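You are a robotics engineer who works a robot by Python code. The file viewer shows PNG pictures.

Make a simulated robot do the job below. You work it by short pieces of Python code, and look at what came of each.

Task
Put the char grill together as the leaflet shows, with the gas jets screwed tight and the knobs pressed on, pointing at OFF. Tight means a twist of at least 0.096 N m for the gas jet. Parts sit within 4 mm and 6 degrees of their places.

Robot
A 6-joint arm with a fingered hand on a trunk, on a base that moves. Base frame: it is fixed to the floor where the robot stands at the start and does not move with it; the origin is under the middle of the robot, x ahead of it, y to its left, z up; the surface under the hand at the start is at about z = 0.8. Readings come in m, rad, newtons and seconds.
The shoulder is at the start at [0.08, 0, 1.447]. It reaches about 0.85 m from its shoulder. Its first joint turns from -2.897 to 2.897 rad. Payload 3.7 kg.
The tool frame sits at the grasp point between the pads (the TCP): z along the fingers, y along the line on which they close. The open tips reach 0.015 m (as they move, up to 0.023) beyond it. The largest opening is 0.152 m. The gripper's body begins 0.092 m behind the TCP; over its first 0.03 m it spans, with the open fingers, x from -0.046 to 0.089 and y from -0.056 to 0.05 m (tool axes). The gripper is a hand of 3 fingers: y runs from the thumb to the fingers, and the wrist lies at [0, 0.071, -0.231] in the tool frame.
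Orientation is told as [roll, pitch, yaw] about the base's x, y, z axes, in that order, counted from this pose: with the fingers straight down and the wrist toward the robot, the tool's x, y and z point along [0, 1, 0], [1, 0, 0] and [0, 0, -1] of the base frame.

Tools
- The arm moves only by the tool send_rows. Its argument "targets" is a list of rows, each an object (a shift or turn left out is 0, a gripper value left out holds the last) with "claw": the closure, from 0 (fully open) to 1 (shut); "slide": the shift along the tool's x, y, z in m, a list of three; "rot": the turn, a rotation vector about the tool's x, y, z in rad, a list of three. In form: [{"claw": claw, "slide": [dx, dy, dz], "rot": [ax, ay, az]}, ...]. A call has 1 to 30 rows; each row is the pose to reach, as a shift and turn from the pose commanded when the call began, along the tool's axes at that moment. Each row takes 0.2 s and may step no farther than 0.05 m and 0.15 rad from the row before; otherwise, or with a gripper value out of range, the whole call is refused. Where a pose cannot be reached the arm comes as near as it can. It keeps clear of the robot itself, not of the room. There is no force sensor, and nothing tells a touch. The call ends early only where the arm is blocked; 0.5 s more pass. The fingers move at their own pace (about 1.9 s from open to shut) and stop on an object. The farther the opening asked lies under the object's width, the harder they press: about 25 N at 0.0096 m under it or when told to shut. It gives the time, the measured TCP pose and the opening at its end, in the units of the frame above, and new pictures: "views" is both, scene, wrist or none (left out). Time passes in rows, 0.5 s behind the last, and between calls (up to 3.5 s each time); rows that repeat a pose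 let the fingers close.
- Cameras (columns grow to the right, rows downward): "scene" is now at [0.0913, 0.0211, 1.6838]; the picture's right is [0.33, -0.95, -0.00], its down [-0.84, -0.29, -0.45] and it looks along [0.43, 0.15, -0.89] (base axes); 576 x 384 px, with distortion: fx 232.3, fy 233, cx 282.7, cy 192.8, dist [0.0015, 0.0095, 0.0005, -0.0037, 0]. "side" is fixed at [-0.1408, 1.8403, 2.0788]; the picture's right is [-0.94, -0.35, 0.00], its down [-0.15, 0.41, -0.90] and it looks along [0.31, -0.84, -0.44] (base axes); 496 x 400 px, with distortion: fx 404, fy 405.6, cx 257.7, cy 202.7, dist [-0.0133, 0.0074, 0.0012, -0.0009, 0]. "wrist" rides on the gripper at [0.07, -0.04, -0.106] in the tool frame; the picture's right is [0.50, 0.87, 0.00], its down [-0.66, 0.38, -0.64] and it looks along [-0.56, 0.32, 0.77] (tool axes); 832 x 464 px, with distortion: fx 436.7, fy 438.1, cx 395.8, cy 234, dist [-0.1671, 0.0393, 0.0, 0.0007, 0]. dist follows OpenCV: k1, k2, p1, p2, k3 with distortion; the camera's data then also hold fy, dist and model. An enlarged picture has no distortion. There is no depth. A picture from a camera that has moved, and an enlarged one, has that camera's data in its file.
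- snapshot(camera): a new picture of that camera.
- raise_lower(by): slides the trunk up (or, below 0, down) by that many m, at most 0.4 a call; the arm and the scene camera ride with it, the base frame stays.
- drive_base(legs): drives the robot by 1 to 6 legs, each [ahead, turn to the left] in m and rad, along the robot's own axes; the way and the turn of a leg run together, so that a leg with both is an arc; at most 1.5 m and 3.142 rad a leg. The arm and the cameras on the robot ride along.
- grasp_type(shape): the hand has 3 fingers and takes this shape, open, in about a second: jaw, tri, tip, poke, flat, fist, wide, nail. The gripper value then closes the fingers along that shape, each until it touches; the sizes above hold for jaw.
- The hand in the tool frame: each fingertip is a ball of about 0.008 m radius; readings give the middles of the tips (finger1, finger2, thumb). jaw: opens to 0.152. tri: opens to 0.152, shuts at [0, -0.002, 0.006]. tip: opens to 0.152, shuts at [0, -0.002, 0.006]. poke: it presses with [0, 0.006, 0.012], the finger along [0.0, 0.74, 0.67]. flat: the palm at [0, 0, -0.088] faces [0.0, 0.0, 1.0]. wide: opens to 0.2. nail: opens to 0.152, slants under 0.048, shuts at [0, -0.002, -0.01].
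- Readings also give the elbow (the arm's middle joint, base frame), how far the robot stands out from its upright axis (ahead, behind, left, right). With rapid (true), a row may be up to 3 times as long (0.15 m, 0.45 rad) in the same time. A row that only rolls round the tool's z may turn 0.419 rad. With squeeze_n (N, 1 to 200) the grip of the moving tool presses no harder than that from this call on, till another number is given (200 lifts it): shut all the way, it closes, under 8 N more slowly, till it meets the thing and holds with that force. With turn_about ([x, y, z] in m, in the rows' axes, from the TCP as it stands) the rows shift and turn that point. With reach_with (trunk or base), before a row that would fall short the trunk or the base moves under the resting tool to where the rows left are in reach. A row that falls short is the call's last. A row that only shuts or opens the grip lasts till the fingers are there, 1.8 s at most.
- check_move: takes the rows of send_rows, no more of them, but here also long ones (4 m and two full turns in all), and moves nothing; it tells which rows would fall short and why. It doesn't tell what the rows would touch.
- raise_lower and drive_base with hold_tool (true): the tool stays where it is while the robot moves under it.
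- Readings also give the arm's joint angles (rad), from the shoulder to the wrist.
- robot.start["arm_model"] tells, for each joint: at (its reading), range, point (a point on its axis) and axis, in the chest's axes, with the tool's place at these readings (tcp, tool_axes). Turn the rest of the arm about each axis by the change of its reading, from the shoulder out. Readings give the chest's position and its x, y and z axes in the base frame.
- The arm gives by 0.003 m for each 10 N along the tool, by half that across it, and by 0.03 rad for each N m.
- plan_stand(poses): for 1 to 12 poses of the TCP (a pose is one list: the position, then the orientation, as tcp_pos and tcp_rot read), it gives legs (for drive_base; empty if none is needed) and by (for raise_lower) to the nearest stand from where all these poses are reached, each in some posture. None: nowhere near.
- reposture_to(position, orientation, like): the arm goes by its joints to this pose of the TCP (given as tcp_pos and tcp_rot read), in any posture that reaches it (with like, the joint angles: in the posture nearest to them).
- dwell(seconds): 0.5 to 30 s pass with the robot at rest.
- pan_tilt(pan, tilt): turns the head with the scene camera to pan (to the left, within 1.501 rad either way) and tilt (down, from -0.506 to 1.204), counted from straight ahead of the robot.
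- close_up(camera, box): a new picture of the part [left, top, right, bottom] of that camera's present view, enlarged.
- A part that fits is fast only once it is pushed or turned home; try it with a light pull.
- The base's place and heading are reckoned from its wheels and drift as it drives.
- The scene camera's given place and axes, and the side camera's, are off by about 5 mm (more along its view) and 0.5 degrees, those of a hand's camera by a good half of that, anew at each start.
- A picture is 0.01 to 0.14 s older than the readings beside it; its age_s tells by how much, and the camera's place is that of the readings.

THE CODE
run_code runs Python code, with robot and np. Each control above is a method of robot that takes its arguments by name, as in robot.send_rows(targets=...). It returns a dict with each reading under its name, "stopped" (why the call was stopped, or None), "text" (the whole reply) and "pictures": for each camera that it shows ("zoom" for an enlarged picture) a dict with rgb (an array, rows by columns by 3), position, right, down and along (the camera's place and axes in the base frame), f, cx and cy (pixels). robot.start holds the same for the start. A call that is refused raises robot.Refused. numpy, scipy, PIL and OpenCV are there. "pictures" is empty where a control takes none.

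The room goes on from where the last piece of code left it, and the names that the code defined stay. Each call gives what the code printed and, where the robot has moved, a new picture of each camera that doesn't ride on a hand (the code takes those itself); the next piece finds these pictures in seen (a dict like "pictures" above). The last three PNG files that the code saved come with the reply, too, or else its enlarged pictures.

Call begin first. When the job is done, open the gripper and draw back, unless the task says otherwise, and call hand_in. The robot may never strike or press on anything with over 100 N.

Request:
begin()

```text
The code runs in /workdir/runs/start0.
time: 0.0
tcp_pos: [0.5219, -0.1206, 0.9219]
tcp_rot: [0.001, 0.0, 0.0]
width: 0.1517
shape: jaw
fingertips: [[0.0728, 0.0423, 0.0063], [-0.0726, 0.0421, 0.006], [0.0005, -0.0844, 0.006]]
joint angles: [0.23, 0.857, 0.0, 0.473, -0.162, -2.011, -0.248]
elbow: [0.3539, -0.0621, 1.2497]
trunk travel left (down, up): [-0.807, 0.033]
robot x, y, heading: [-0.0034, 0.0018, 0.001]
stands out: [0.65, 0.268, 0.304, 0.304]
chest position: [-0.0003, 0.0004, 1.4472]
chest axes: [[1.0, 0.0, 0.0], [0.0, 1.0, 0.0], [0.0, 0.0, 1.0]]
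head pan, tilt: [0.333, 1.098]
at 0 s; pictures: scene, side
```

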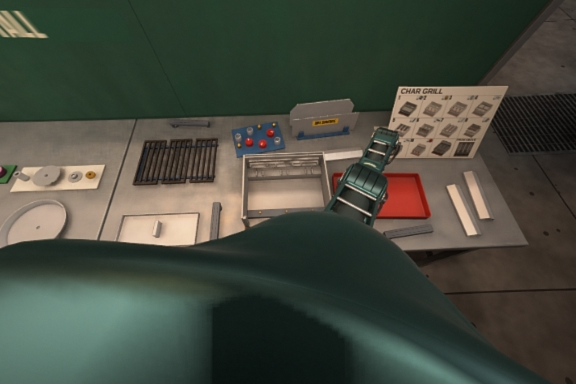

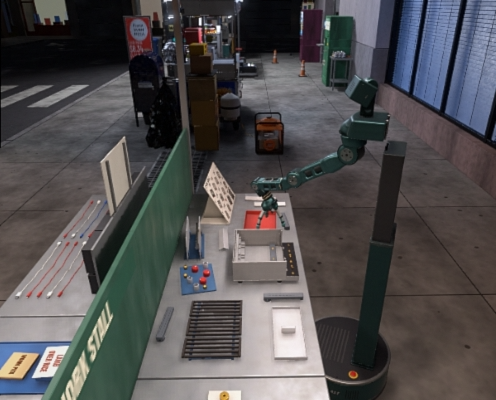

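```python
print(robot.start.keys())
print(robot.start['arm_model'])
r=robot.close_up(camera='scene', box=[380,75,515,165])
print(r['text'])
from PIL import Image
Image.fromarray(r['pictures']['zoom']['rgb']).save('a.png')
print({k:v for k,v in r['pictures']['zoom'].items() if k!='rgb'}, r['pictures']['zoom']['rgb'].shape)
r=robot.close_up(camera='scene', box=[220,95,370,225])
Image.fromarray(r['pictures']['zoom']['rgb']).save('b.png')
r=robot.snapshot(camera='wrist')
Image.fromarray(r['pictures']['wrist']['rgb']).save('c.png')
print({k:v for k,v in r['pictures']['wrist'].items() if k!='rgb'})
```

```text
dict_keys(['stopped', 'text', 'time', 'tcp_pos', 'tcp_rot', 'width', 'shape', 'fingertips', 'joint angles', 'elbow', 'trunk travel left (down, up)', 'robot x, y, heading', 'stands out', 'chest position', 'chest axes', 'head pan, tilt', 'pictures', 'arm_model'])
{'at': [0.23021, 0.85678, 0.0, 0.47333, -0.16284, -2.0101, -0.24731], 'range': [[-2.86234, 2.86234], [-1.15192, 2.16421], [0.0, 0.0], [0.03491, 2.56563], [-2.86234, 2.86234], [-2.00713, 0.95993], [-3.00197, 3.00197]], 'point': [[0.0799, 0.0001, 0.0983], [0.0799, 0.0001, 0.0001], [0.1553, -0.0176, -0.067], [0.3534, -0.064, -0.1969], [0.4245, -0.0807, -0.251], [0.5927, -0.1201, -0.2934], [0.5478, -0.1201, -0.347]], 'axis': [[0.0, 0.0, -1.0], [-0.2281, -0.9736, 0.0], [0.0, 0.0, 0.0], [-0.2281, -0.9736, 0.0], [0.9456, -0.2216, -0.2383], [-0.1875, -0.9696, 0.1574], [-0.6428, 0.0, -0.766]], 'slides': [False, False, False, False, False, False, False], 'tcp': [0.522, -0.1201, -0.5239], 'tool_axes': [[0.0, 1.0, -0.0001], [1.0, 0.0, 0.0], [0.0, -0.0001, -1.0]]}
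4.27 times; it has an f, cx and cy of its own
{'position': array([0.0913, 0.0211, 1.6838]), 'right': array([ 3.266e-01, -9.452e-01, -1.000e-04]), 'down': array([-0.8418, -0.2908, -0.4548]), 'along': array([ 0.4299,  0.1486, -0.8906]), 'f': 992.5, 'cx': -417.1, 'cy': 502.5, 'age_s': 0.109} (384, 576, 3)
{'position': array([ 0.4812, -0.0505,  1.0291]), 'right': array([ 8.660e-01,  4.999e-01, -1.000e-04]), 'down': array([ 0.3825, -0.6626,  0.6439]), 'along': array([ 0.3219, -0.5577, -0.7651]), 'f': 436.7, 'cx': 395.8, 'cy': 234.0, 'fy': 438.1, 'dist': array([-0.1671,  0.0393,  0.    ,  0.0007,  0.    ]), 'model': 'radial', 'age_s': 0.08}
at 0 s; pictures: a.png, b.png, c.png
```

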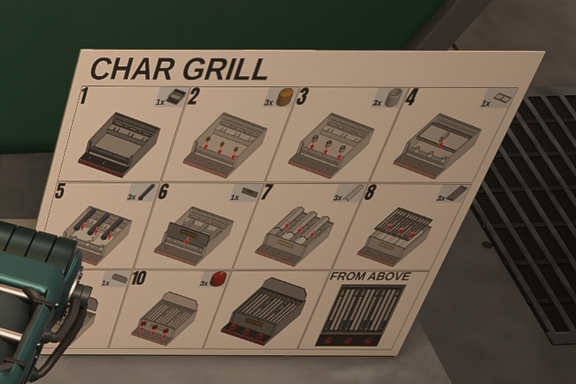

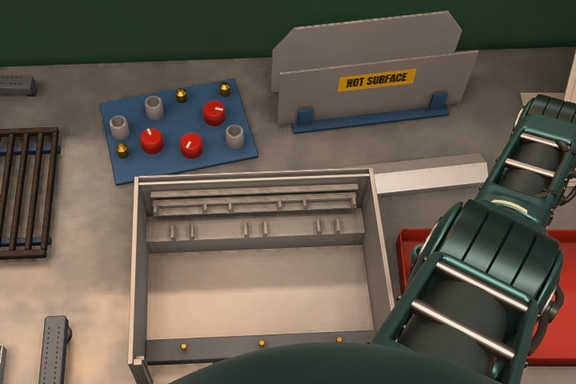

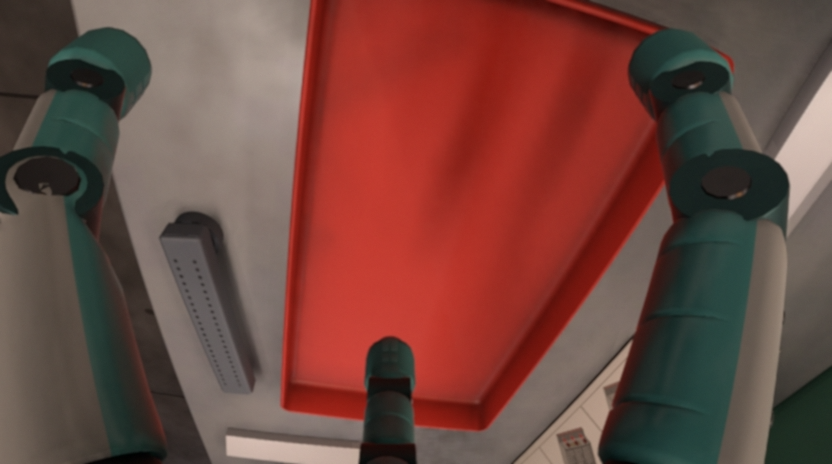

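```python
def zoom(cam, box, name=None):
    r=robot.close_up(camera=cam, box=[int(round(b)) for b in box])
    p=r['pictures']['zoom']
    if name: Image.fromarray(p['rgb']).save(name)
    return p
def up(p, name, s=2):
    im=Image.fromarray(p['rgb']); im=im.resize((im.width*s,im.height*s),Image.LANCZOS); im.save(name)
up(zoom('scene',[385,92,455,140]),'a.png')
up(zoom('scene',[440,92,510,140]),'b.png')
up(zoom('scene',[395,120,485,165]),'c.png')
```

```text
at 0 s; pictures: a.png, b.png, c.png
```

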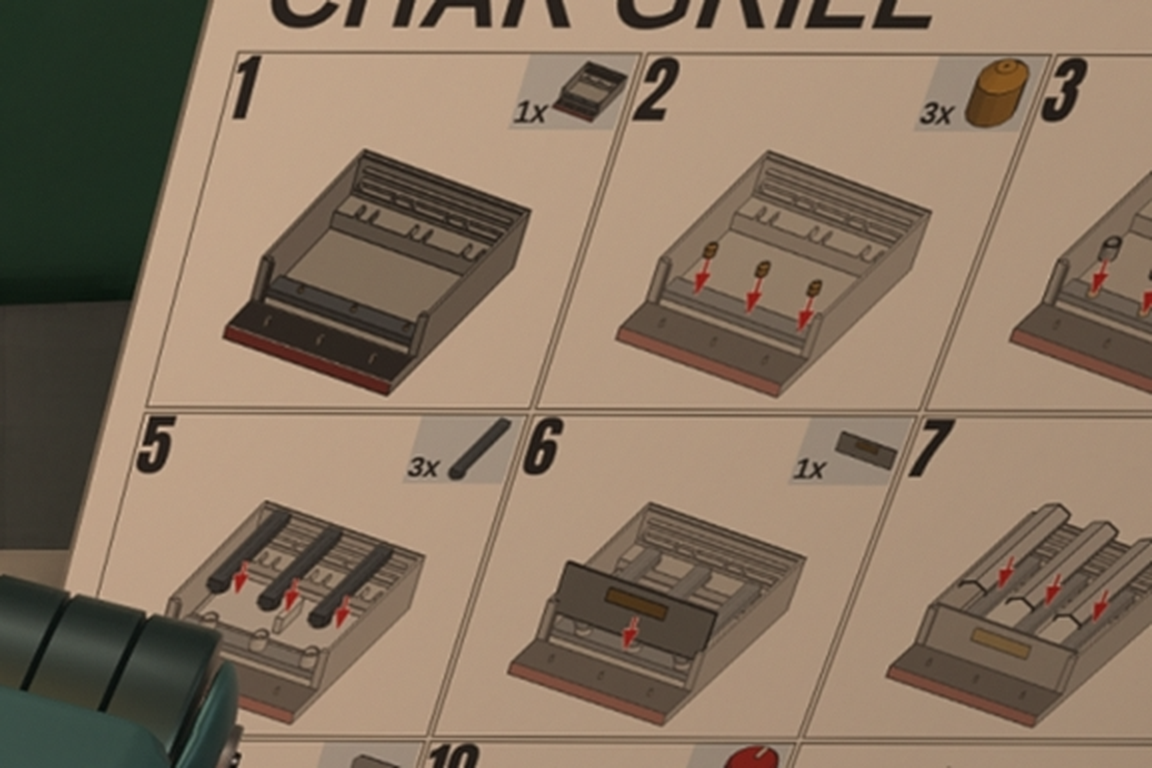

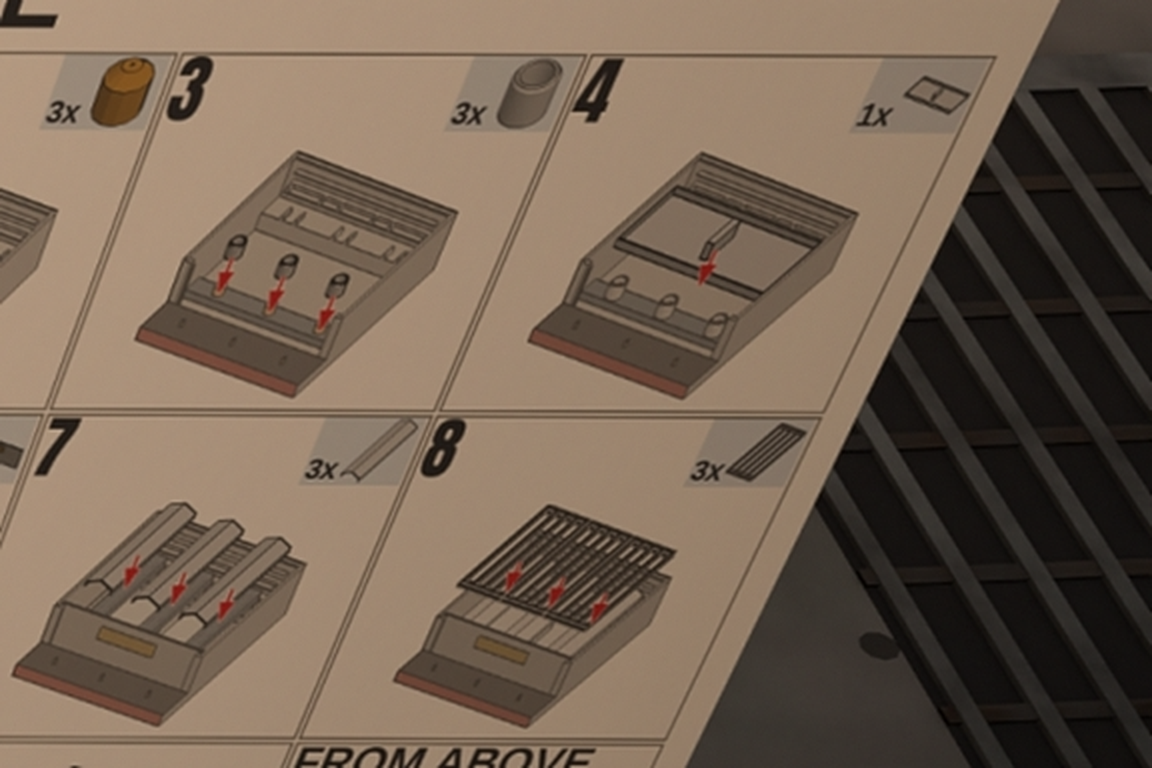

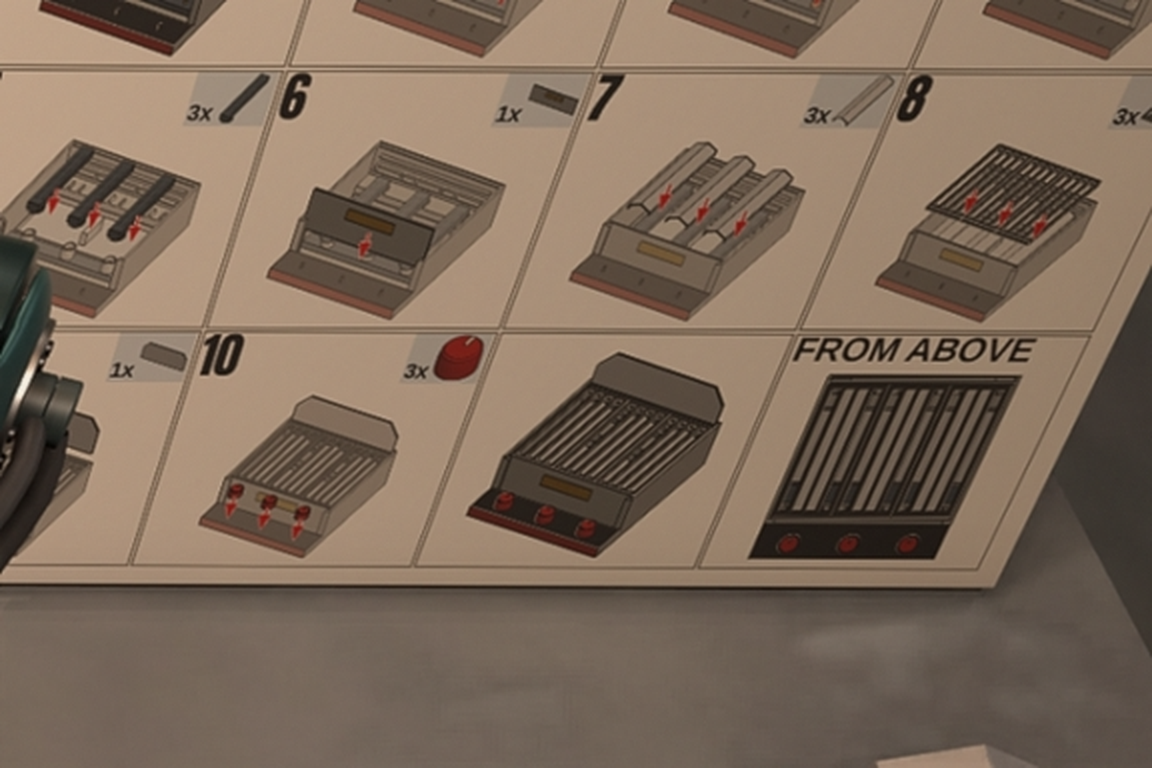

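```python
up(zoom('side',[160,200,320,330]),'a.png')
up(zoom('side',[145,280,315,400]),'b.png')
up(zoom('scene',[105,110,245,250]),'c.png')
```

```text
at 0 s; pictures: a.png, b.png, c.png
```

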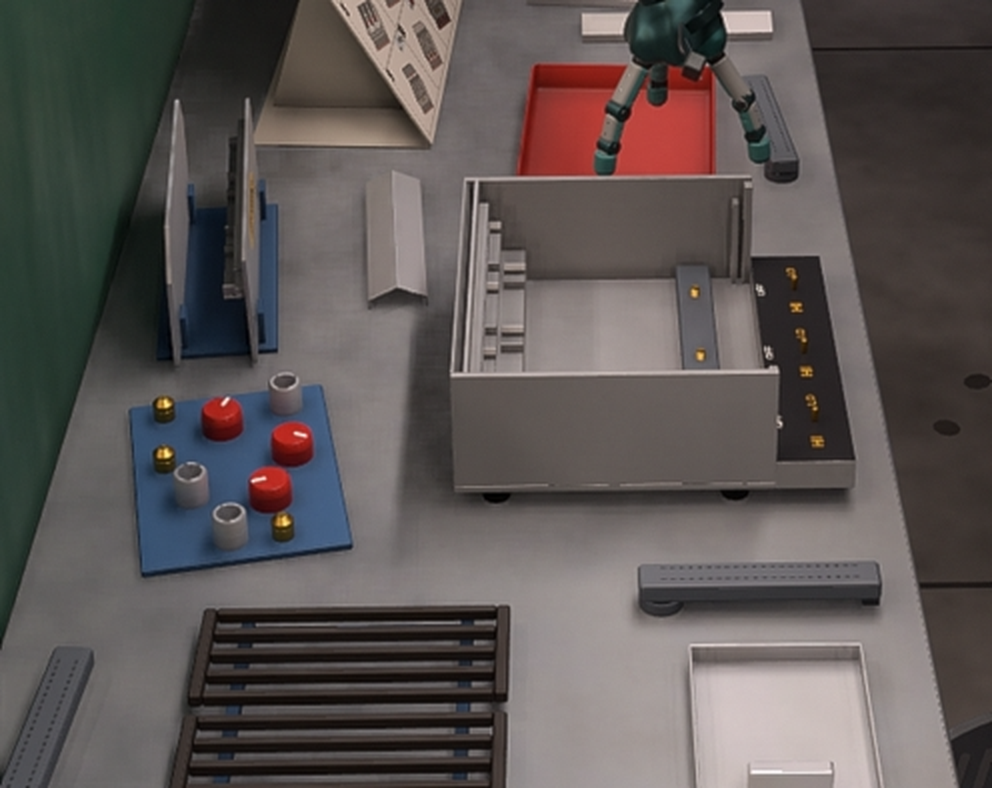

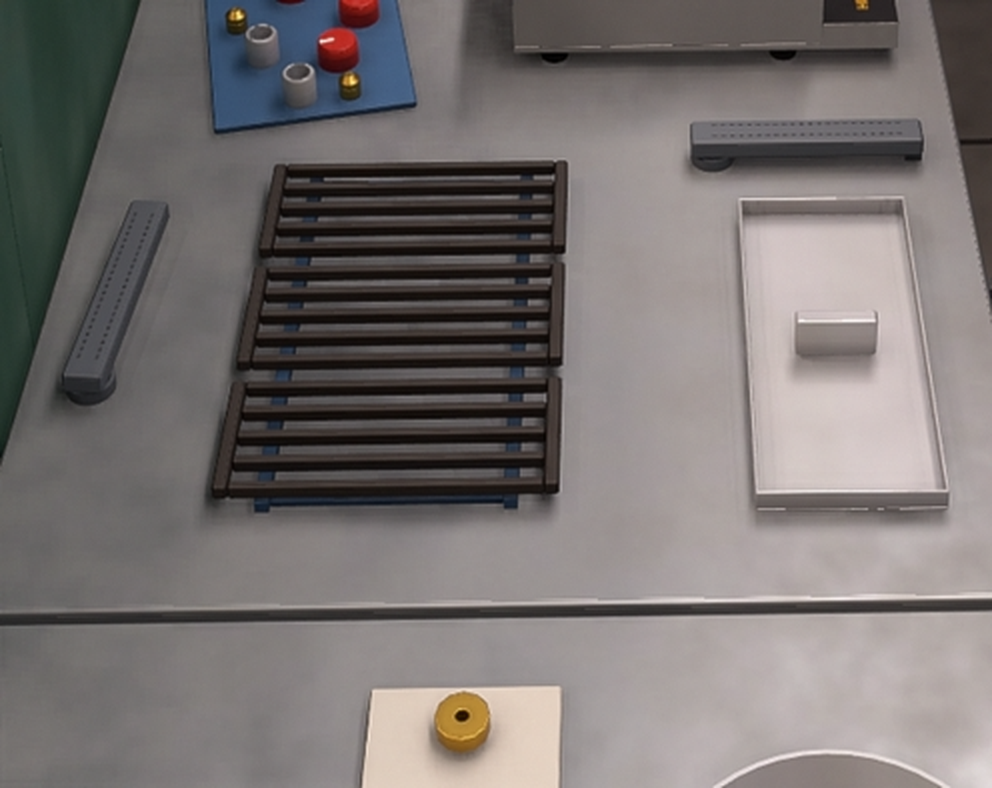

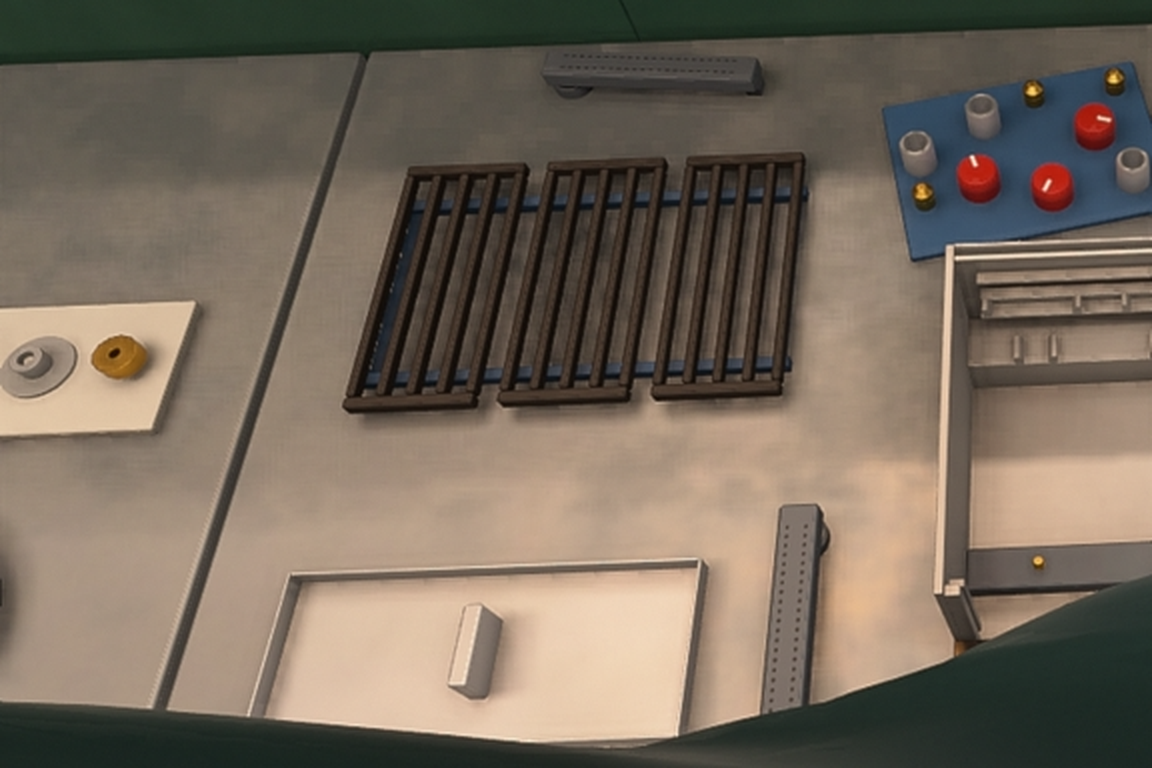

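```python
import cv2, json, pickle
from scipy.spatial.transform import Rotation as Rot
np.set_printoptions(precision=4, suppress=True, linewidth=150)
R0=np.array([[0,1,0],[1,0,0],[0,0,-1.]]).T
def rpy2R(r): return Rot.from_euler('xyz',r).as_matrix()@R0
def R2rpy(R): return Rot.from_matrix(R@R0.T).as_euler('xyz')
def camR(p):
    M=np.array([p['right'],p['down'],p['along']],float).T
    U,_,V=np.linalg.svd(M); return U@V
def Kd(p):
    K=np.array([[p['f'],0,p['cx']],[0,p.get('fy',p['f']),p['cy']],[0,0,1.]])
    d=np.array(p['dist'],float) if 'dist' in p and p['dist'] is not None else np.zeros(5)
    return K,d
def ray(p,uv):
    K,d=Kd(p)
    x=cv2.undistortPointsIter(np.array([[uv]],float),K,d,None,None,(3,100,1e-10))[0,0]
    v=camR(p)@np.array([x[0],x[1],1.]); return v/np.linalg.norm(v)
def onz(p,uv,z):
    v=ray(p,uv); o=np.array(p['position'],float); return o+v*(z-o[2])/v[2]
def proj(p,X):
    X=np.atleast_2d(np.array(X,float)); K,d=Kd(p)
    Xc=(X-np.array(p['position']))@camR(p)
    return cv2.projectPoints(Xc,np.zeros(3),np.zeros(3),K,d)[0][:,0]
def tri(obs):
    A=np.zeros((3,3));b=np.zeros(3)
    for p,uv in obs:
        v=ray(p,uv);M=np.eye(3)-np.outer(v,v);A+=M;b+=M@np.array(p['position'])
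    X=np.linalg.solve(A,b)
    return X,[float(np.linalg.norm(np.cross(X-np.array(p['position']),ray(p,uv)))) for p,uv in obs]
S=robot.start['pictures']['scene']; D=robot.start['pictures']['side']
print({k:v for k,v in S.items() if k!='rgb'})
for n,a,b in [('body back left top',(243.5,154),(160+453/6.2,200+374/6.2)),('body back right top',(323.5,152),(160+465/6.2,200+179/6.2)),('knob',(262,141),(160+293/6.2,200+440/6.2)),('stud1',(220+184/3.84,95+347/3.84),(160+700/6.2,200+353/6.2))]:
    print(n,tri([(S,a),(D,b)]))
for n,uv in [('table corner R',(527,244)),('tab front',(380,253)),('tab back L',(135,120)),('tab back',(390,111)),('tray',(157,228)),('grates',(176,162)),('burnerA',(192,122)),('burnerB',(215,220)),('burnerC',(408,231)),('tent1',(345,156)),('tent2',(463,210)),('tent3',(478,195)),('mat',(258,139)),('panel',(322,135))]:
    print(n,onz(S,uv,0.8))
```

```text
{'position': array([0.0913, 0.0211, 1.6838]), 'right': array([ 0.3266, -0.9452, -0.0001]), 'down': array([-0.8418, -0.2908, -0.4548]), 'along': array([ 0.4299,  0.1486, -0.8906]), 'f': 232.3, 'cx': 282.7, 'cy': 192.8, 'fy': 233.0, 'dist': array([ 0.0015,  0.0095,  0.0005, -0.0037,  0.    ]), 'model': 'radial', 'age_s': 0.109}
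body back left top (array([0.5494, 0.3384, 0.9573]), [0.000836755941096581, 0.0008367559410966483])
body back right top (array([0.6624, 0.0509, 0.9552]), [0.00038138796217795527, 0.00038138796217792817])
knob (array([0.7025, 0.3322, 0.855 ]), [0.0048085037380230546, 0.004808503738023418])
stud1 (array([0.42  , 0.2019, 0.9444]), [0.03511577869582736, 0.03511577869582773])
table corner R [ 0.6174 -0.788   0.8   ]
tab front [ 0.3976 -0.263   0.8   ]
tab back L [0.664  1.0044 0.8   ]
tab back [ 1.1532 -0.206   0.8   ]
tray [0.2094 0.5857 0.8   ]
grates [0.508  0.6792 0.8   ]
burnerA [0.7465 0.7298 0.8   ]
burnerB [0.3134 0.3857 0.8   ]
burnerC [ 0.5203 -0.3555  0.8   ]
tent1 [ 0.7941 -0.0433  0.8   ]
tent2 [ 0.6866 -0.5617  0.8   ]
tent3 [ 0.7804 -0.6223  0.8   ]
mat [0.7545 0.3765 0.8   ]
panel [0.8805 0.0898 0.8   ]
at 0 s; pictures: none, as the robot has not moved
```

```python
AM=robot.start['arm_model']
q_at=np.array(AM['at']); QR=np.array(AM['range']); PT=np.array(AM['point']); AX=np.array(AM['axis'])
TCP0=np.array(AM['tcp']); TA=np.array(AM['tool_axes']).T
JI=[0,1,3,4,5,6]
for i in JI: AX[i]/=np.linalg.norm(AX[i])
def rod(a,t):
    K=np.array([[0,-a[2],a[1]],[a[2],0,-a[0]],[-a[1],a[0],0]]); return np.eye(3)+np.sin(t)*K+(1-np.cos(t))*K@K
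def fk(q,full=False):
    R=np.eye(3);t=np.zeros(3);pts=[];axs=[]
    for i in JI:
        pts.append(R@PT[i]+t);axs.append(R@AX[i])
        Ri=rod(AX[i],q[i]-q_at[i]); ti=PT[i]-Ri@PT[i]
        t=R@ti+t;R=R@Ri
    if full: return R@TCP0+t,R@TA,np.array(pts),np.array(axs)
    return R@TCP0+t,R@TA
def ik(p,R,q0,it=60):
    q=np.array(q0,float).copy()
    for k in range(it):
        pp,RR,pts,axs=fk(q,True)
        e=np.r_[p-pp,0.3*Rot.from_matrix(R@RR.T).as_rotvec()]
        if np.linalg.norm(e)<2e-4: break
        J=np.vstack([np.cross(axs,pp-pts).T,0.3*axs.T])
        dq=J.T@np.linalg.solve(J@J.T+1e-4*np.eye(6),e)
        m=np.abs(dq).max()
        if m>0.4: dq*=0.4/m
        q[JI]+=dq; q=np.clip(q,QR[:,0],QR[:,1])
    return q,np.linalg.norm(e)
def Rz(a): return rod(np.array([0,0,1.]),a)
def Rx(a): return rod(np.array([1,0,0.]),a)
def Ry(a): return rod(np.array([0,1,0.]),a)
print(fk(q_at,True))
print(fk(np.zeros(7),True))
up(zoom('side',[290,250,420,400]),'a.png')
up(zoom('side',[230,60,420,250]),'b.png')
```

```text
(array([ 0.522 , -0.1201, -0.5239]), array([[ 0.    ,  1.    ,  0.    ],
       [ 1.    ,  0.    , -0.0001],
       [-0.0001,  0.    , -1.    ]]), array([[ 0.0799,  0.0001,  0.0983],
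       [ 0.0799,  0.0001,  0.0001],
       [ 0.3534, -0.064 , -0.1969],
       [ 0.4245, -0.0807, -0.251 ],
       [ 0.5927, -0.1201, -0.2934],
       [ 0.5478, -0.1201, -0.347 ]]), array([[ 0.    ,  0.    , -1.    ],
       [-0.2281, -0.9736,  0.    ],
       [-0.2281, -0.9736,  0.    ],
       [ 0.9456, -0.2216, -0.2383],
       [-0.1875, -0.9696,  0.1574],
       [-0.6428,  0.    , -0.766 ]]))
(array([ 0.1739,  0.0001, -0.8249]), array([[ 0.    ,  0.766 ,  0.6429],
       [ 1.    , -0.    , -0.0001],
       [-0.    ,  0.6429, -0.766 ]]), array([[ 0.0799,  0.0001,  0.0983],
       [ 0.0799,  0.0001,  0.0001],
       [ 0.115 ,  0.0001, -0.3412],
       [ 0.0798,  0.    , -0.425 ],
       [ 0.0799,  0.    , -0.6029],
       [ 0.0799,  0.0001, -0.6728]]), array([[ 0.    ,  0.    , -1.    ],
       [ 0.0001, -1.    ,  0.    ],
       [ 0.0001, -1.    , -0.    ],
       [ 0.0001, -0.0001, -1.    ],
       [ 0.    , -1.    ,  0.    ],
       [ 0.0001,  0.    , -1.    ]]))
at 0 s; pictures: a.png, b.png
```

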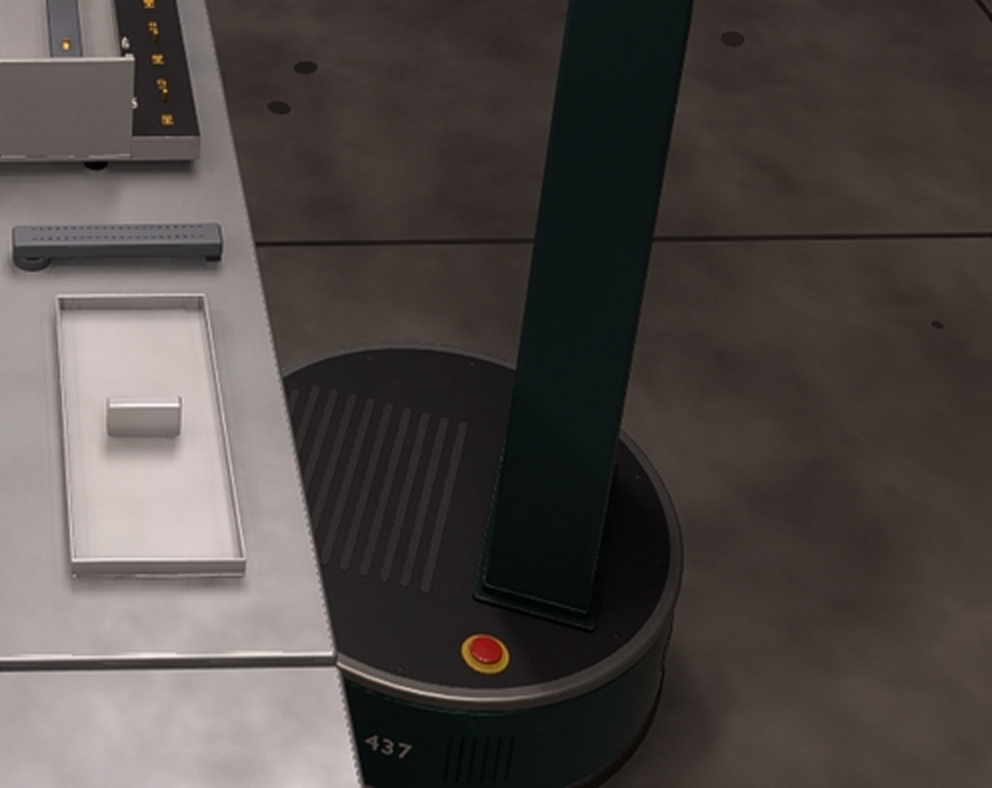

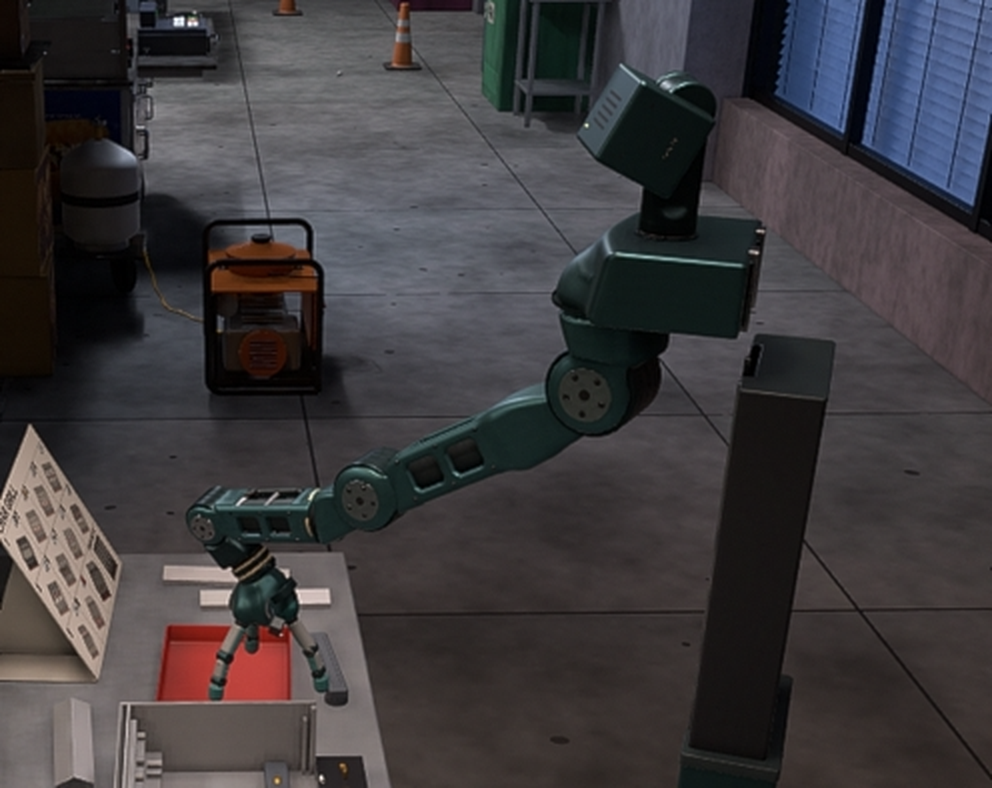

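```python
LAST=None
for c in [0.25,0.5,0.65,0.75,0.85,0.92,1.0]:
    r=robot.send_rows(targets=[{'claw':c}])
    print(c,r['width'],np.array(r['fingertips']).ravel(),r['time'])
print(r['text'])
p=robot.snapshot(camera='wrist')['pictures']['wrist']; Image.fromarray(p['rgb']).save('a.png')
```

```text
0.25 0.1086 [ 0.0556  0.032   0.0063 -0.0562  0.0322  0.0059  0.0001 -0.0651  0.0068] 1.7
0.5 0.0742 [ 0.0396  0.0228  0.0055 -0.0391  0.0227  0.006  -0.0002 -0.0462  0.0066] 3.2
0.65 0.0524 [ 0.0294  0.0171  0.0063 -0.0294  0.0165  0.0063  0.     -0.0338  0.0057] 4.5
0.75 0.0381 [ 0.0229  0.0136  0.0055 -0.0227  0.0122  0.0059  0.0003 -0.027   0.0057] 5.8
0.85 0.0248 [ 0.0145  0.0077  0.0038 -0.0136  0.0076  0.0042 -0.0001 -0.0165  0.0054] 6.8
0.92 0.0125 [ 0.0087  0.0054  0.0036 -0.0085  0.0046  0.0033 -0.0007 -0.0113  0.0052] 7.8
1.0 0.0001 [ 0.0067  0.0041  0.0055 -0.0067  0.0042  0.0059  0.     -0.0062  0.0068] 8.7
time: 8.7
tcp_pos: [0.5219, -0.1206, 0.9219]
tcp_rot: [0.001, 0.0, 0.0]
width: 0.0001
shape: jaw
fingertips: [[0.0067, 0.0041, 0.0055], [-0.0067, 0.0042, 0.0059], [0.0, -0.0062, 0.0068]]
joint angles: [0.23, 0.857, 0.0, 0.473, -0.162, -2.011, -0.248]
elbow: [0.3539, -0.0621, 1.2497]
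joints allow a turn about the tool's z of: [3.142, -2.618]
trunk travel left (down, up): [-0.807, 0.033]
robot x, y, heading: [-0.0034, 0.0018, 0.001]
stands out: [0.65, 0.268, 0.304, 0.304]
chest position: [-0.0003, 0.0004, 1.4472]
chest axes: [[1.0, 0.0, -0.0001], [0.0, 1.0, 0.0], [0.0001, 0.0, 1.0]]
head pan, tilt: [0.333, 1.098]
at 9 s; pictures: scene, side, a.png
```

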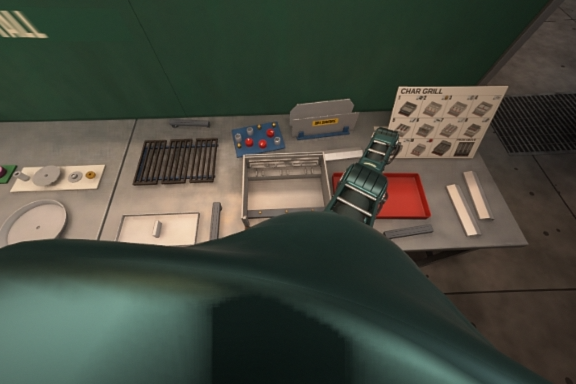

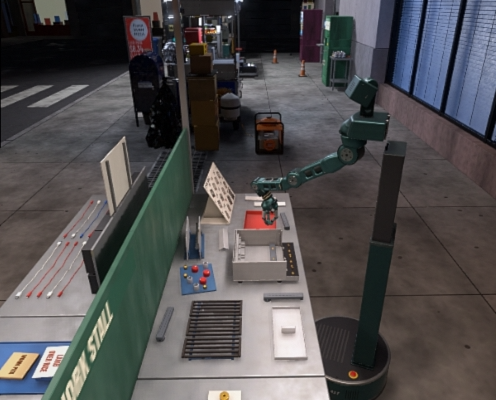

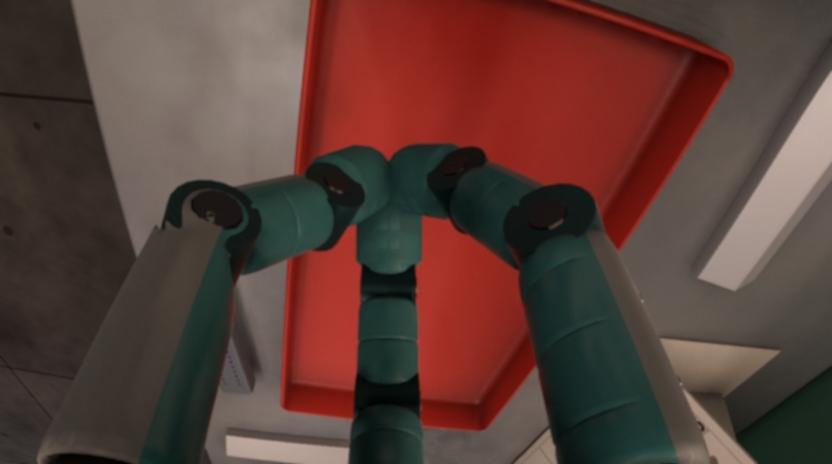

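```python
ims=[]
for sh in ['tri','tip','nail','jaw']:
    r=robot.grasp_type(shape=sh)
    for c in [0.7,0.85]:
        r=robot.send_rows(targets=[{'claw':c}]*4)
        print(sh,c,r['width'],np.array(r['fingertips']).ravel(),r['time'])
    ims.append(robot.snapshot(camera='wrist')['pictures']['wrist']['rgb'])
    if sh=='nail': up(zoom('side',[240,170,300,235]),'b.png',1)
    if sh=='jaw': up(zoom('side',[240,170,300,235]),'c.png',1)
Image.fromarray(np.vstack([np.hstack(ims[:2]),np.hstack(ims[2:])])).save('a.png')
```

```text
tri 0.7 0.0442 [ 0.0258  0.0149  0.0061 -0.0264  0.015   0.0059  0.     -0.0316  0.0059] 12.3
tri 0.85 0.022 [ 0.0168  0.0098  0.0065 -0.0168  0.0094  0.0058 -0.0012 -0.0193  0.0057] 14.1
tip 0.7 0.0478 [ 0.0266  0.0159  0.0061 -0.0268  0.0166  0.0061  0.0001 -0.0321  0.0055] 18.0
tip 0.85 0.0215 [ 0.0168  0.0104  0.0063 -0.0167  0.0102  0.006   0.0003 -0.0198  0.0062] 19.9
nail 0.7 0.0441 [ 0.026   0.0147 -0.0097 -0.0254  0.0149 -0.0099  0.0005 -0.0309 -0.0094] 23.8
nail 0.85 0.0219 [ 0.0164  0.0093 -0.0099 -0.0176  0.0102 -0.0096  0.0002 -0.0202 -0.0102] 25.8
jaw 0.7 0.0459 [ 0.0262  0.0152  0.0059 -0.0253  0.0145  0.0059 -0.0001 -0.0313  0.0061] 29.7
jaw 0.85 0.0223 [ 0.0166  0.0097  0.006  -0.0172  0.0105  0.0055  0.0002 -0.0189  0.0058] 31.5
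at 32 s; pictures: scene, side, b.png, c.png, a.png
```

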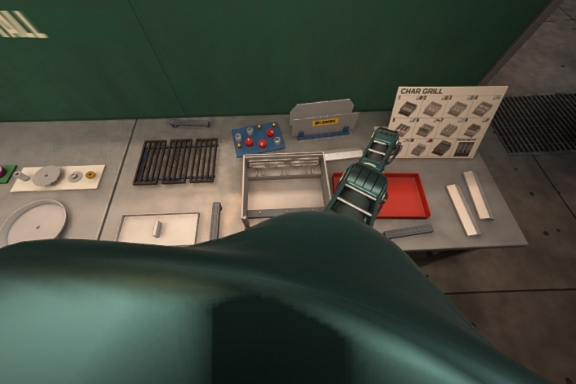

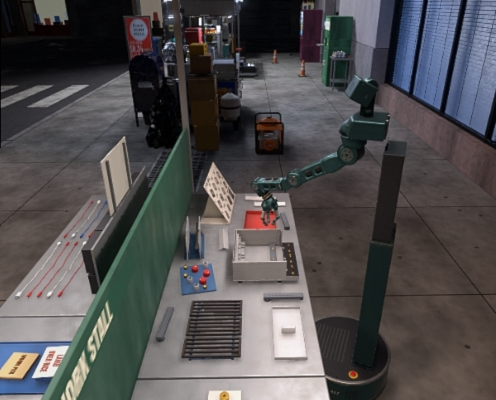

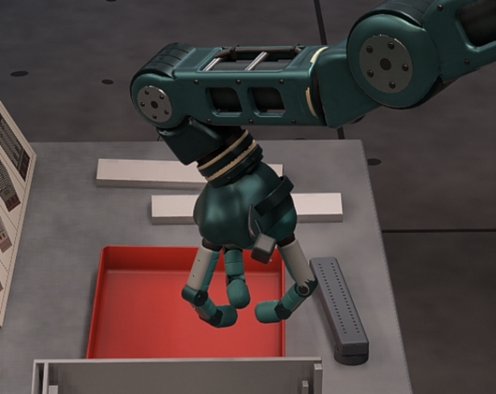

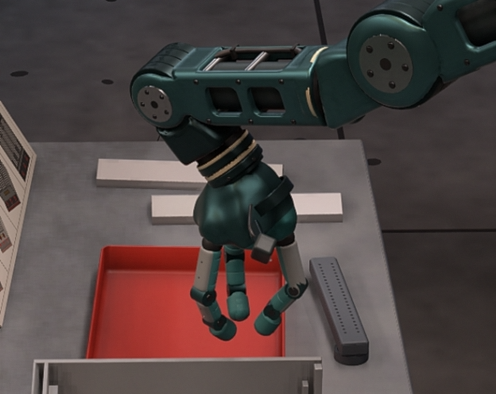

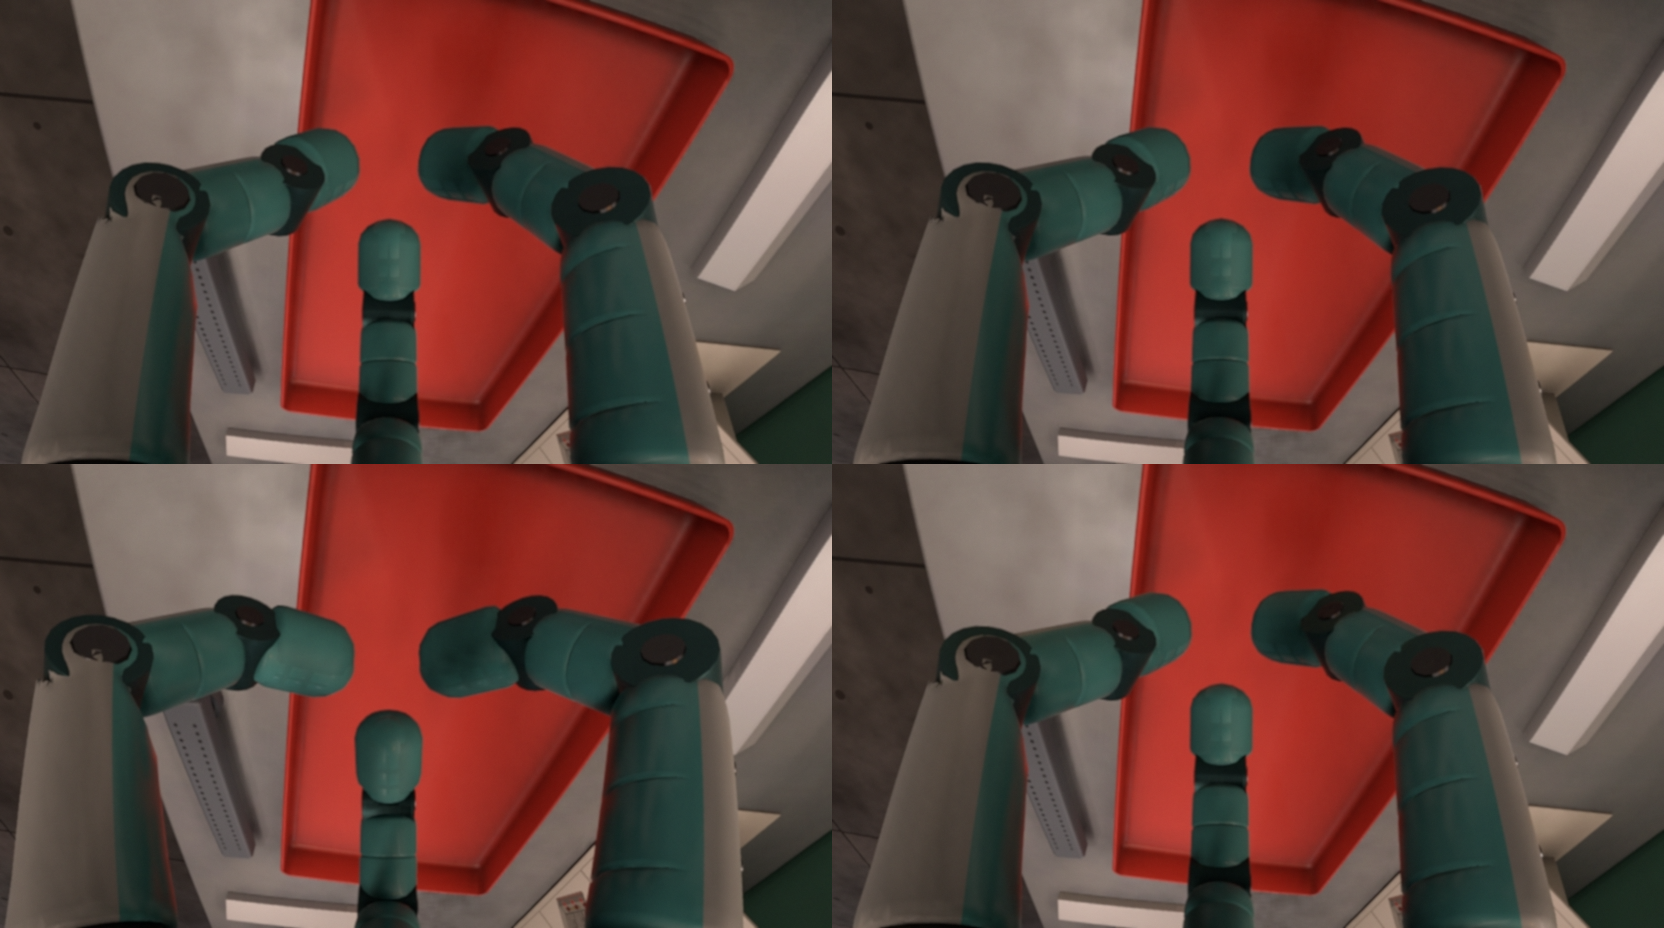

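```python
from scipy.spatial.transform import Slerp
class G: pass
g=G(); g.r=r; g.claw=0.85
def upd(r):
    g.r=r; return r
def meas(): return np.array(g.r['tcp_pos'],float), rpy2R(g.r['tcp_rot'])
def sync(): g.p,g.R=meas()
sync()
def interp(p0,R0_,p1,R1,step=0.03,astep=0.1,roll=None):
    rv=Rot.from_matrix(R0_.T@R1).as_rotvec()
    n=int(max(1,np.ceil(np.linalg.norm(p1-p0)/step-1e-6),np.ceil(np.linalg.norm(rv)/astep-1e-6)))
    return [(p0+(p1-p0)*k/n, R0_@Rot.from_rotvec(rv*k/n).as_matrix()) for k in range(1,n+1)]
def mkrows(path,claw=None):
    rows=[]
    for i,(p,R) in enumerate(path):
        d={'slide':[float(x) for x in g.R.T@(p-g.p)],'rot':[float(x) for x in Rot.from_matrix(g.R.T@R).as_rotvec()]}
        if claw is not None: d['claw']=float(claw)
        rows.append(d)
    return rows
def chest():
    return np.array(g.r['chest position'],float), np.array(g.r['chest axes'],float).T
def simpath(path,q=None,cz=None,ch=None):
    c,C=chest() if ch is None else ch
    c=c.copy()
    if cz is not None: c[2]=cz
    q=np.array(g.r['joint angles'],float) if q is None else np.array(q,float)
    worst=0;marg=9;ez=9;jump=0
    for p,R in path:
        q2,e=ik(C.T@(p-c),C.T@R,q)
        jump=max(jump,np.abs(q2-q).max()); q=q2
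        worst=max(worst,e); marg=min(marg,np.min(np.minimum(q-QR[:,0],QR[:,1]-q)[JI]))
        ez=min(ez,fk(q,True)[2][2][2]+c[2])
    return dict(err=round(worst,4),marg=round(marg,3),elbowz=round(ez,3),jump=round(jump,2),q=q.round(2))
def runpath(path,claw=None,quiet=False,**kw):
    i=0
    while i<len(path):
        n=min(30,len(path)-i)
        tot=0;m=0;Rp=g.R
        for p,R in path[i:i+n]:
            tot+=Rot.from_matrix(Rp.T@R).magnitude();Rp=R
            if tot>2.9: break
            m+=1
        seg=path[i:i+m]
        r=upd(robot.send_rows(targets=mkrows(seg,claw),**kw)); i+=m
        g.p,g.R=seg[-1]
        if claw is not None: g.claw=claw
        mp,mR=meas(); dp=mp-g.p; da=Rot.from_matrix(mR@g.R.T).as_rotvec()
        extra=[l for l in r['text'].split('\n') if l.split(':')[0] not in KNOWN]
        if r['stopped'] or extra: print('!!',r['stopped'],extra)
        if r['stopped'] or np.linalg.norm(dp)>0.02:
            print('off by',dp,da); sync(); raise RuntimeError('move ended short')
    if not quiet: print('at',mp,'rpy',np.array(r['tcp_rot']),'d',(dp*1000).round(1),'da',da.round(3),'w',r['width'],'cz',r['chest position'][2])
    return r
KNOWN={'time','tcp_pos','tcp_rot','width','shape','fingertips','joint angles','elbow',"joints allow a turn about the tool's z of",'trunk travel left (down, up)','robot x, y, heading','stands out','chest position','chest axes','head pan, tilt'}
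def down(yaw): return Rz(yaw)@R0
TH=0.38
def T(u,v,z=0): return Rz(TH)@np.array([u,v,z],float)
def toT(p): return np.array(p)@Rz(TH)
p0,R_0=meas()
path=interp(p0,R_0,p0+[-0.02,0,0.02],down(1.2))+interp(p0+[-0.02,0,0.02],down(1.2),np.array([0.45,-0.1,1.08]),down(1.5))
print(simpath(path))
print(robot.check_move(targets=mkrows(path))['text'])
```

```text
{'err': np.float64(0.054), 'marg': np.float64(0.0), 'elbowz': np.float64(1.147), 'jump': np.float64(0.17), 'q': array([ 0.08,  0.41,  0.  ,  1.96, -0.88, -2.01, -2.16])}
would fall short: row 2, 3, 4, 5, 6, 7, 8, 9, 16, 17, 18 (row 2: joint 5 at its end (1 is at the shoulder); short by 0.004 m and 0.087 rad; no clear posture reaches the last pose from here; it does with the base -0.1 m ahead and 0.0 to the left; it does with the tool turned by [-0.192, -0.175, 0.0] rad about the base axes; with reach_with the robot looks for a place from which the rows are in reach)
fingertips at the last pose, as now bent (base frame): [[0.434, -0.088, 1.075], [0.468, -0.091, 1.075], [0.449, -0.118, 1.075]]
at 32 s; pictures: scene, side
```

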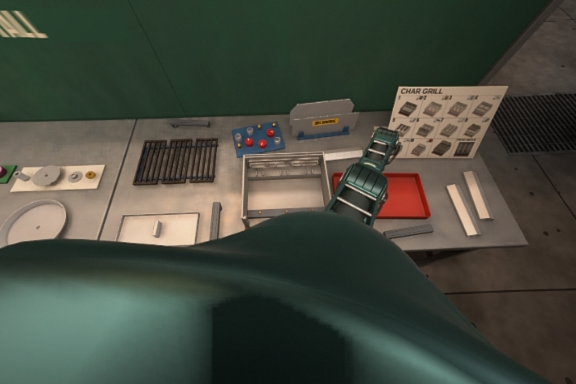

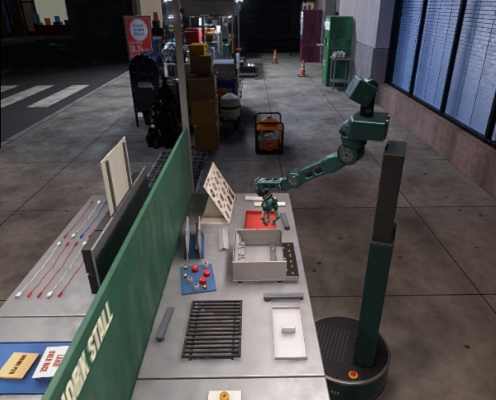

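```python
_,RT0,_,_=fk(np.zeros(7),True)
WOFF=TA.T@(PT[5]-TCP0)
L1=np.hypot(0.0351,0.3413);L2=np.hypot(0.0351,0.2617);A1=np.arctan2(0.0351,0.3413);A2=np.arctan2(0.0351,0.2617)
def wrap(a): return (a+np.pi)%(2*np.pi)-np.pi
def aik(p,R,lim=True):
    W=p+R@WOFF-np.array([0.0799,0,0]); out=[]
    d=np.linalg.norm(W); cb=(d*d-L1*L1-L2*L2)/(2*L1*L2)
    if abs(cb)>1: return out
    b=np.arccos(cb)
    for s in (1,-1):
        q1=wrap(-np.arctan2(W[1],W[0])+(0 if s==1 else np.pi))
        a=np.arctan2(s*np.hypot(W[0],W[1]),-W[2])
        a1=a-np.arctan2(L2*np.sin(b),L1+L2*np.cos(b))
        q2=a1-A1;q4=b+A1+A2
        M=(Rz(-q1)@Ry(-(q2+q4))).T@R@RT0.T
        for t in (-1,1):
            be=t*np.arccos(np.clip(M[2,2],-1,1)); sb=np.sin(be)+1e-12
            al=np.arctan2(M[1,2]/sb,M[0,2]/sb); ga=np.arctan2(M[2,1]/sb,-M[2,0]/sb)
            q=np.array([q1,q2,0,q4,-al,-be,-ga])
            m=np.min(np.minimum(q-QR[:,0],QR[:,1]-q)[JI])
            if m>=0 or not lim: out.append((q,m,(s,int(-t))))
    return out
print(aik(TCP0,TA,False)[:2])
for dz in [0.65,0.55,0.45,0.35,0.25]:
    print('dz',dz)
    for rr in [0.15,0.25,0.35,0.45,0.55,0.6,0.65]:
        s=''
        for yd in range(-180,181,10):
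            so=[x for x in aik(np.array([0.08+rr,0,-dz]),down(np.radians(yd))) if x[2][0]==1]
            k={x[2][1] for x in so}
            s+= '#' if len(k)==2 else 'n' if k=={-1} else 'p' if k=={1} else '.'
        print('  r %.2f'%rr,s[:18]+'|'+s[18:])
```

```text
[(array([0.2301, 0.8562, 0.    , 0.4748, 2.9788, 2.011 , 2.8942]), np.float64(-1.0510749424765242), (1, 1)), (array([ 0.2301,  0.8562,  0.    ,  0.4748, -0.1628, -2.011 , -0.2474]), np.float64(-0.0038749424765240903), (1, -1))]
dz 0.65
  r 0.15 .###nnnnnnnnnn....|.....nnnnnnnnnn###.
  r 0.25 .n##nnnnnnnnnnn...|....nnnnnnnnnnn##n.
  r 0.35 .n##nnnnnnnnnnnnnn|nnnnnnnnnnnnnnn##n.
  r 0.45 .n####nn..........|...........nn####n.
  r 0.55 ..................|...................
  r 0.60 ..................|...................
  r 0.65 ..................|...................
dz 0.55
  r 0.15 .nnnnnnnnn........|.........nnnnnnnnn.
  r 0.25 .nnnnnnnnn........|.........nnnnnnnnn.
  r 0.35 .nnnnnnnnnn.......|........nnnnnnnnnn.
  r 0.45 .nnnnnnnnnnnnnnn..|...nnnnnnnnnnnnnnn.
  r 0.55 .n###n............|.............n###n.
  r 0.60 ..................|...................
  r 0.65 ..................|...................
dz 0.45
  r 0.15 ......n...........|............n......
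  r 0.25 .nnnnnnn..........|...........nnnnnnn.
  r 0.35 .nnnnnnnn.........|..........nnnnnnnn.
  r 0.45 .nnnnnnnnn........|.........nnnnnnnnn.
  r 0.55 .nnnnnnnnn........|.........nnnnnnnnn.
  r 0.60 .nnnnn............|.............nnnnn.
  r 0.65 ..................|...................
dz 0.35
  r 0.15 ..................|...................
  r 0.25 ..................|...................
  r 0.35 ..nnn.............|..............nnn..
  r 0.45 ..nnnnnn..........|...........nnnnnn..
  r 0.55 .nnnnnnnnnn.......|........nnnnnnnnnn.
  r 0.60 .nnnnnnnn.........|..........nnnnnnnn.
  r 0.65 .nnn..............|...............nnn.
dz 0.25
  r 0.15 ..................|...................
  r 0.25 ..................|...................
  r 0.35 ..................|...................
  r 0.45 ..................|...................
  r 0.55 ..nnnnnn..........|...........nnnnnn..
  r 0.60 .nnnnnnnnn........|.........nnnnnnnnn.
  r 0.65 .nnnn.............|..............nnnn.
at 32 s; pictures: none, as the robot has not moved
```

```python
for dz in [0.65,0.55,0.45,0.35]:
    print('dz',dz)
    for rr in [0.15,0.25,0.35,0.45,0.5,0.55,0.6]:
        s=''
        for yd in range(-180,181,10):
            so=[x for x in aik(np.array([0.08,rr,-dz]),down(np.radians(yd+90))) if x[2][0]==-1]
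            k={x[2][1] for x in so}
            s+= '#' if len(k)==2 else 'n' if k=={-1} else 'p' if k=={1} else '.'
        print('  r %.2f'%rr,s[:18]+'|'+s[18:])
```

```text
dz 0.65
  r 0.15 nnnnnnn#######....|.....#######nnnnnnn
  r 0.25 nnnnn.............|..............nnnnn
  r 0.35 ............##nn..|...nn##............
  r 0.45 ...#####..........|...........#####...
  r 0.50 n##...............|................##n
  r 0.55 ..................|...................
  r 0.60 ..................|...................
dz 0.55
  r 0.15 ..................|...................
  r 0.25 ..................|...................
  r 0.35 ..................|...................
  r 0.45 ..................|...................
  r 0.50 ..................|...................
  r 0.55 ..................|...................
  r 0.60 ..................|...................
dz 0.45
  r 0.15 ..................|...................
  r 0.25 ..................|...................
  r 0.35 ..................|...................
  r 0.45 ..................|...................
  r 0.50 ..................|...................
  r 0.55 ..................|...................
  r 0.60 ..................|...................
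dz 0.35
  r 0.15 ..................|...................
  r 0.25 ..................|...................
  r 0.35 ..................|...................
  r 0.45 ..................|...................
  r 0.50 ..................|...................
  r 0.55 ..................|...................
  r 0.60 ..................|...................
at 32 s; pictures: none, as the robot has not moved
```

```python
def simpath(path,q=None,cz=None,ch=None):
    c,C=chest() if ch is None else ch
    c=c.copy()
    if cz is not None: c[2]=cz
    q=np.array(g.r['joint angles'],float) if q is None else np.array(q,float)
    marg=9;ez=9;jump=0;bad=[]
    for i,(p,R) in enumerate(path):
        so=aik(C.T@(p-c),C.T@R,False)
        if not so: bad.append(i); marg=-9; continue
        q2,m,_=min(so,key=lambda s:np.abs(s[0]-q).sum())
        m=min(m,q2[3]-0.3)
        if m<0: bad.append(i)
        jump=max(jump,np.abs(q2-q).max()); q=q2; marg=min(marg,m)
        ez=min(ez,c[2]-L1*np.cos(q[1]+A1))
    return dict(bad=bad,marg=round(float(marg),3),elbowz=round(float(ez),3),jump=round(float(jump),2),q=q.round(2))
def poly(wps,step=0.03,astep=0.1):
    path=[];p,R=g.p,g.R
    for w in wps:
        p1=p if w[0] is None else np.array(w[0],float); R1=R if w[1] is None else w[1]
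        path+=interp(p,R,p1,R1,step,astep);p,R=p1,R1
    return path
sync()
path=poly([(g.p+[-0.01,0,-0.005],down(0.4)),(None,down(1.5)),(g.p+[-0.01,0,0.04],down(2.0)),([0.50,-0.1,1.08],down(2.1))])
print(simpath(path))
print(robot.check_move(targets=mkrows(path))['text'])
```

```text
{'bad': [0, 1, 2, 3, 4, 5], 'marg': -0.027, 'elbowz': 1.138, 'jump': 0.11, 'q': array([ 0.1 ,  0.43,  0.  ,  1.91, -0.57, -1.84, -2.5 ])}
would fall short: row 3, 4, 5 (row 3: joint 5 at its end (1 is at the shoulder); short by 0.004 m and 0.087 rad; another posture of the arm reaches the last pose; with reach_with the robot looks for a place from which the rows are in reach)
fingertips at the last pose, as now bent (base frame): [[0.48, -0.099, 1.075], [0.51, -0.082, 1.075], [0.51, -0.116, 1.075]]
at 32 s; pictures: scene, side
```

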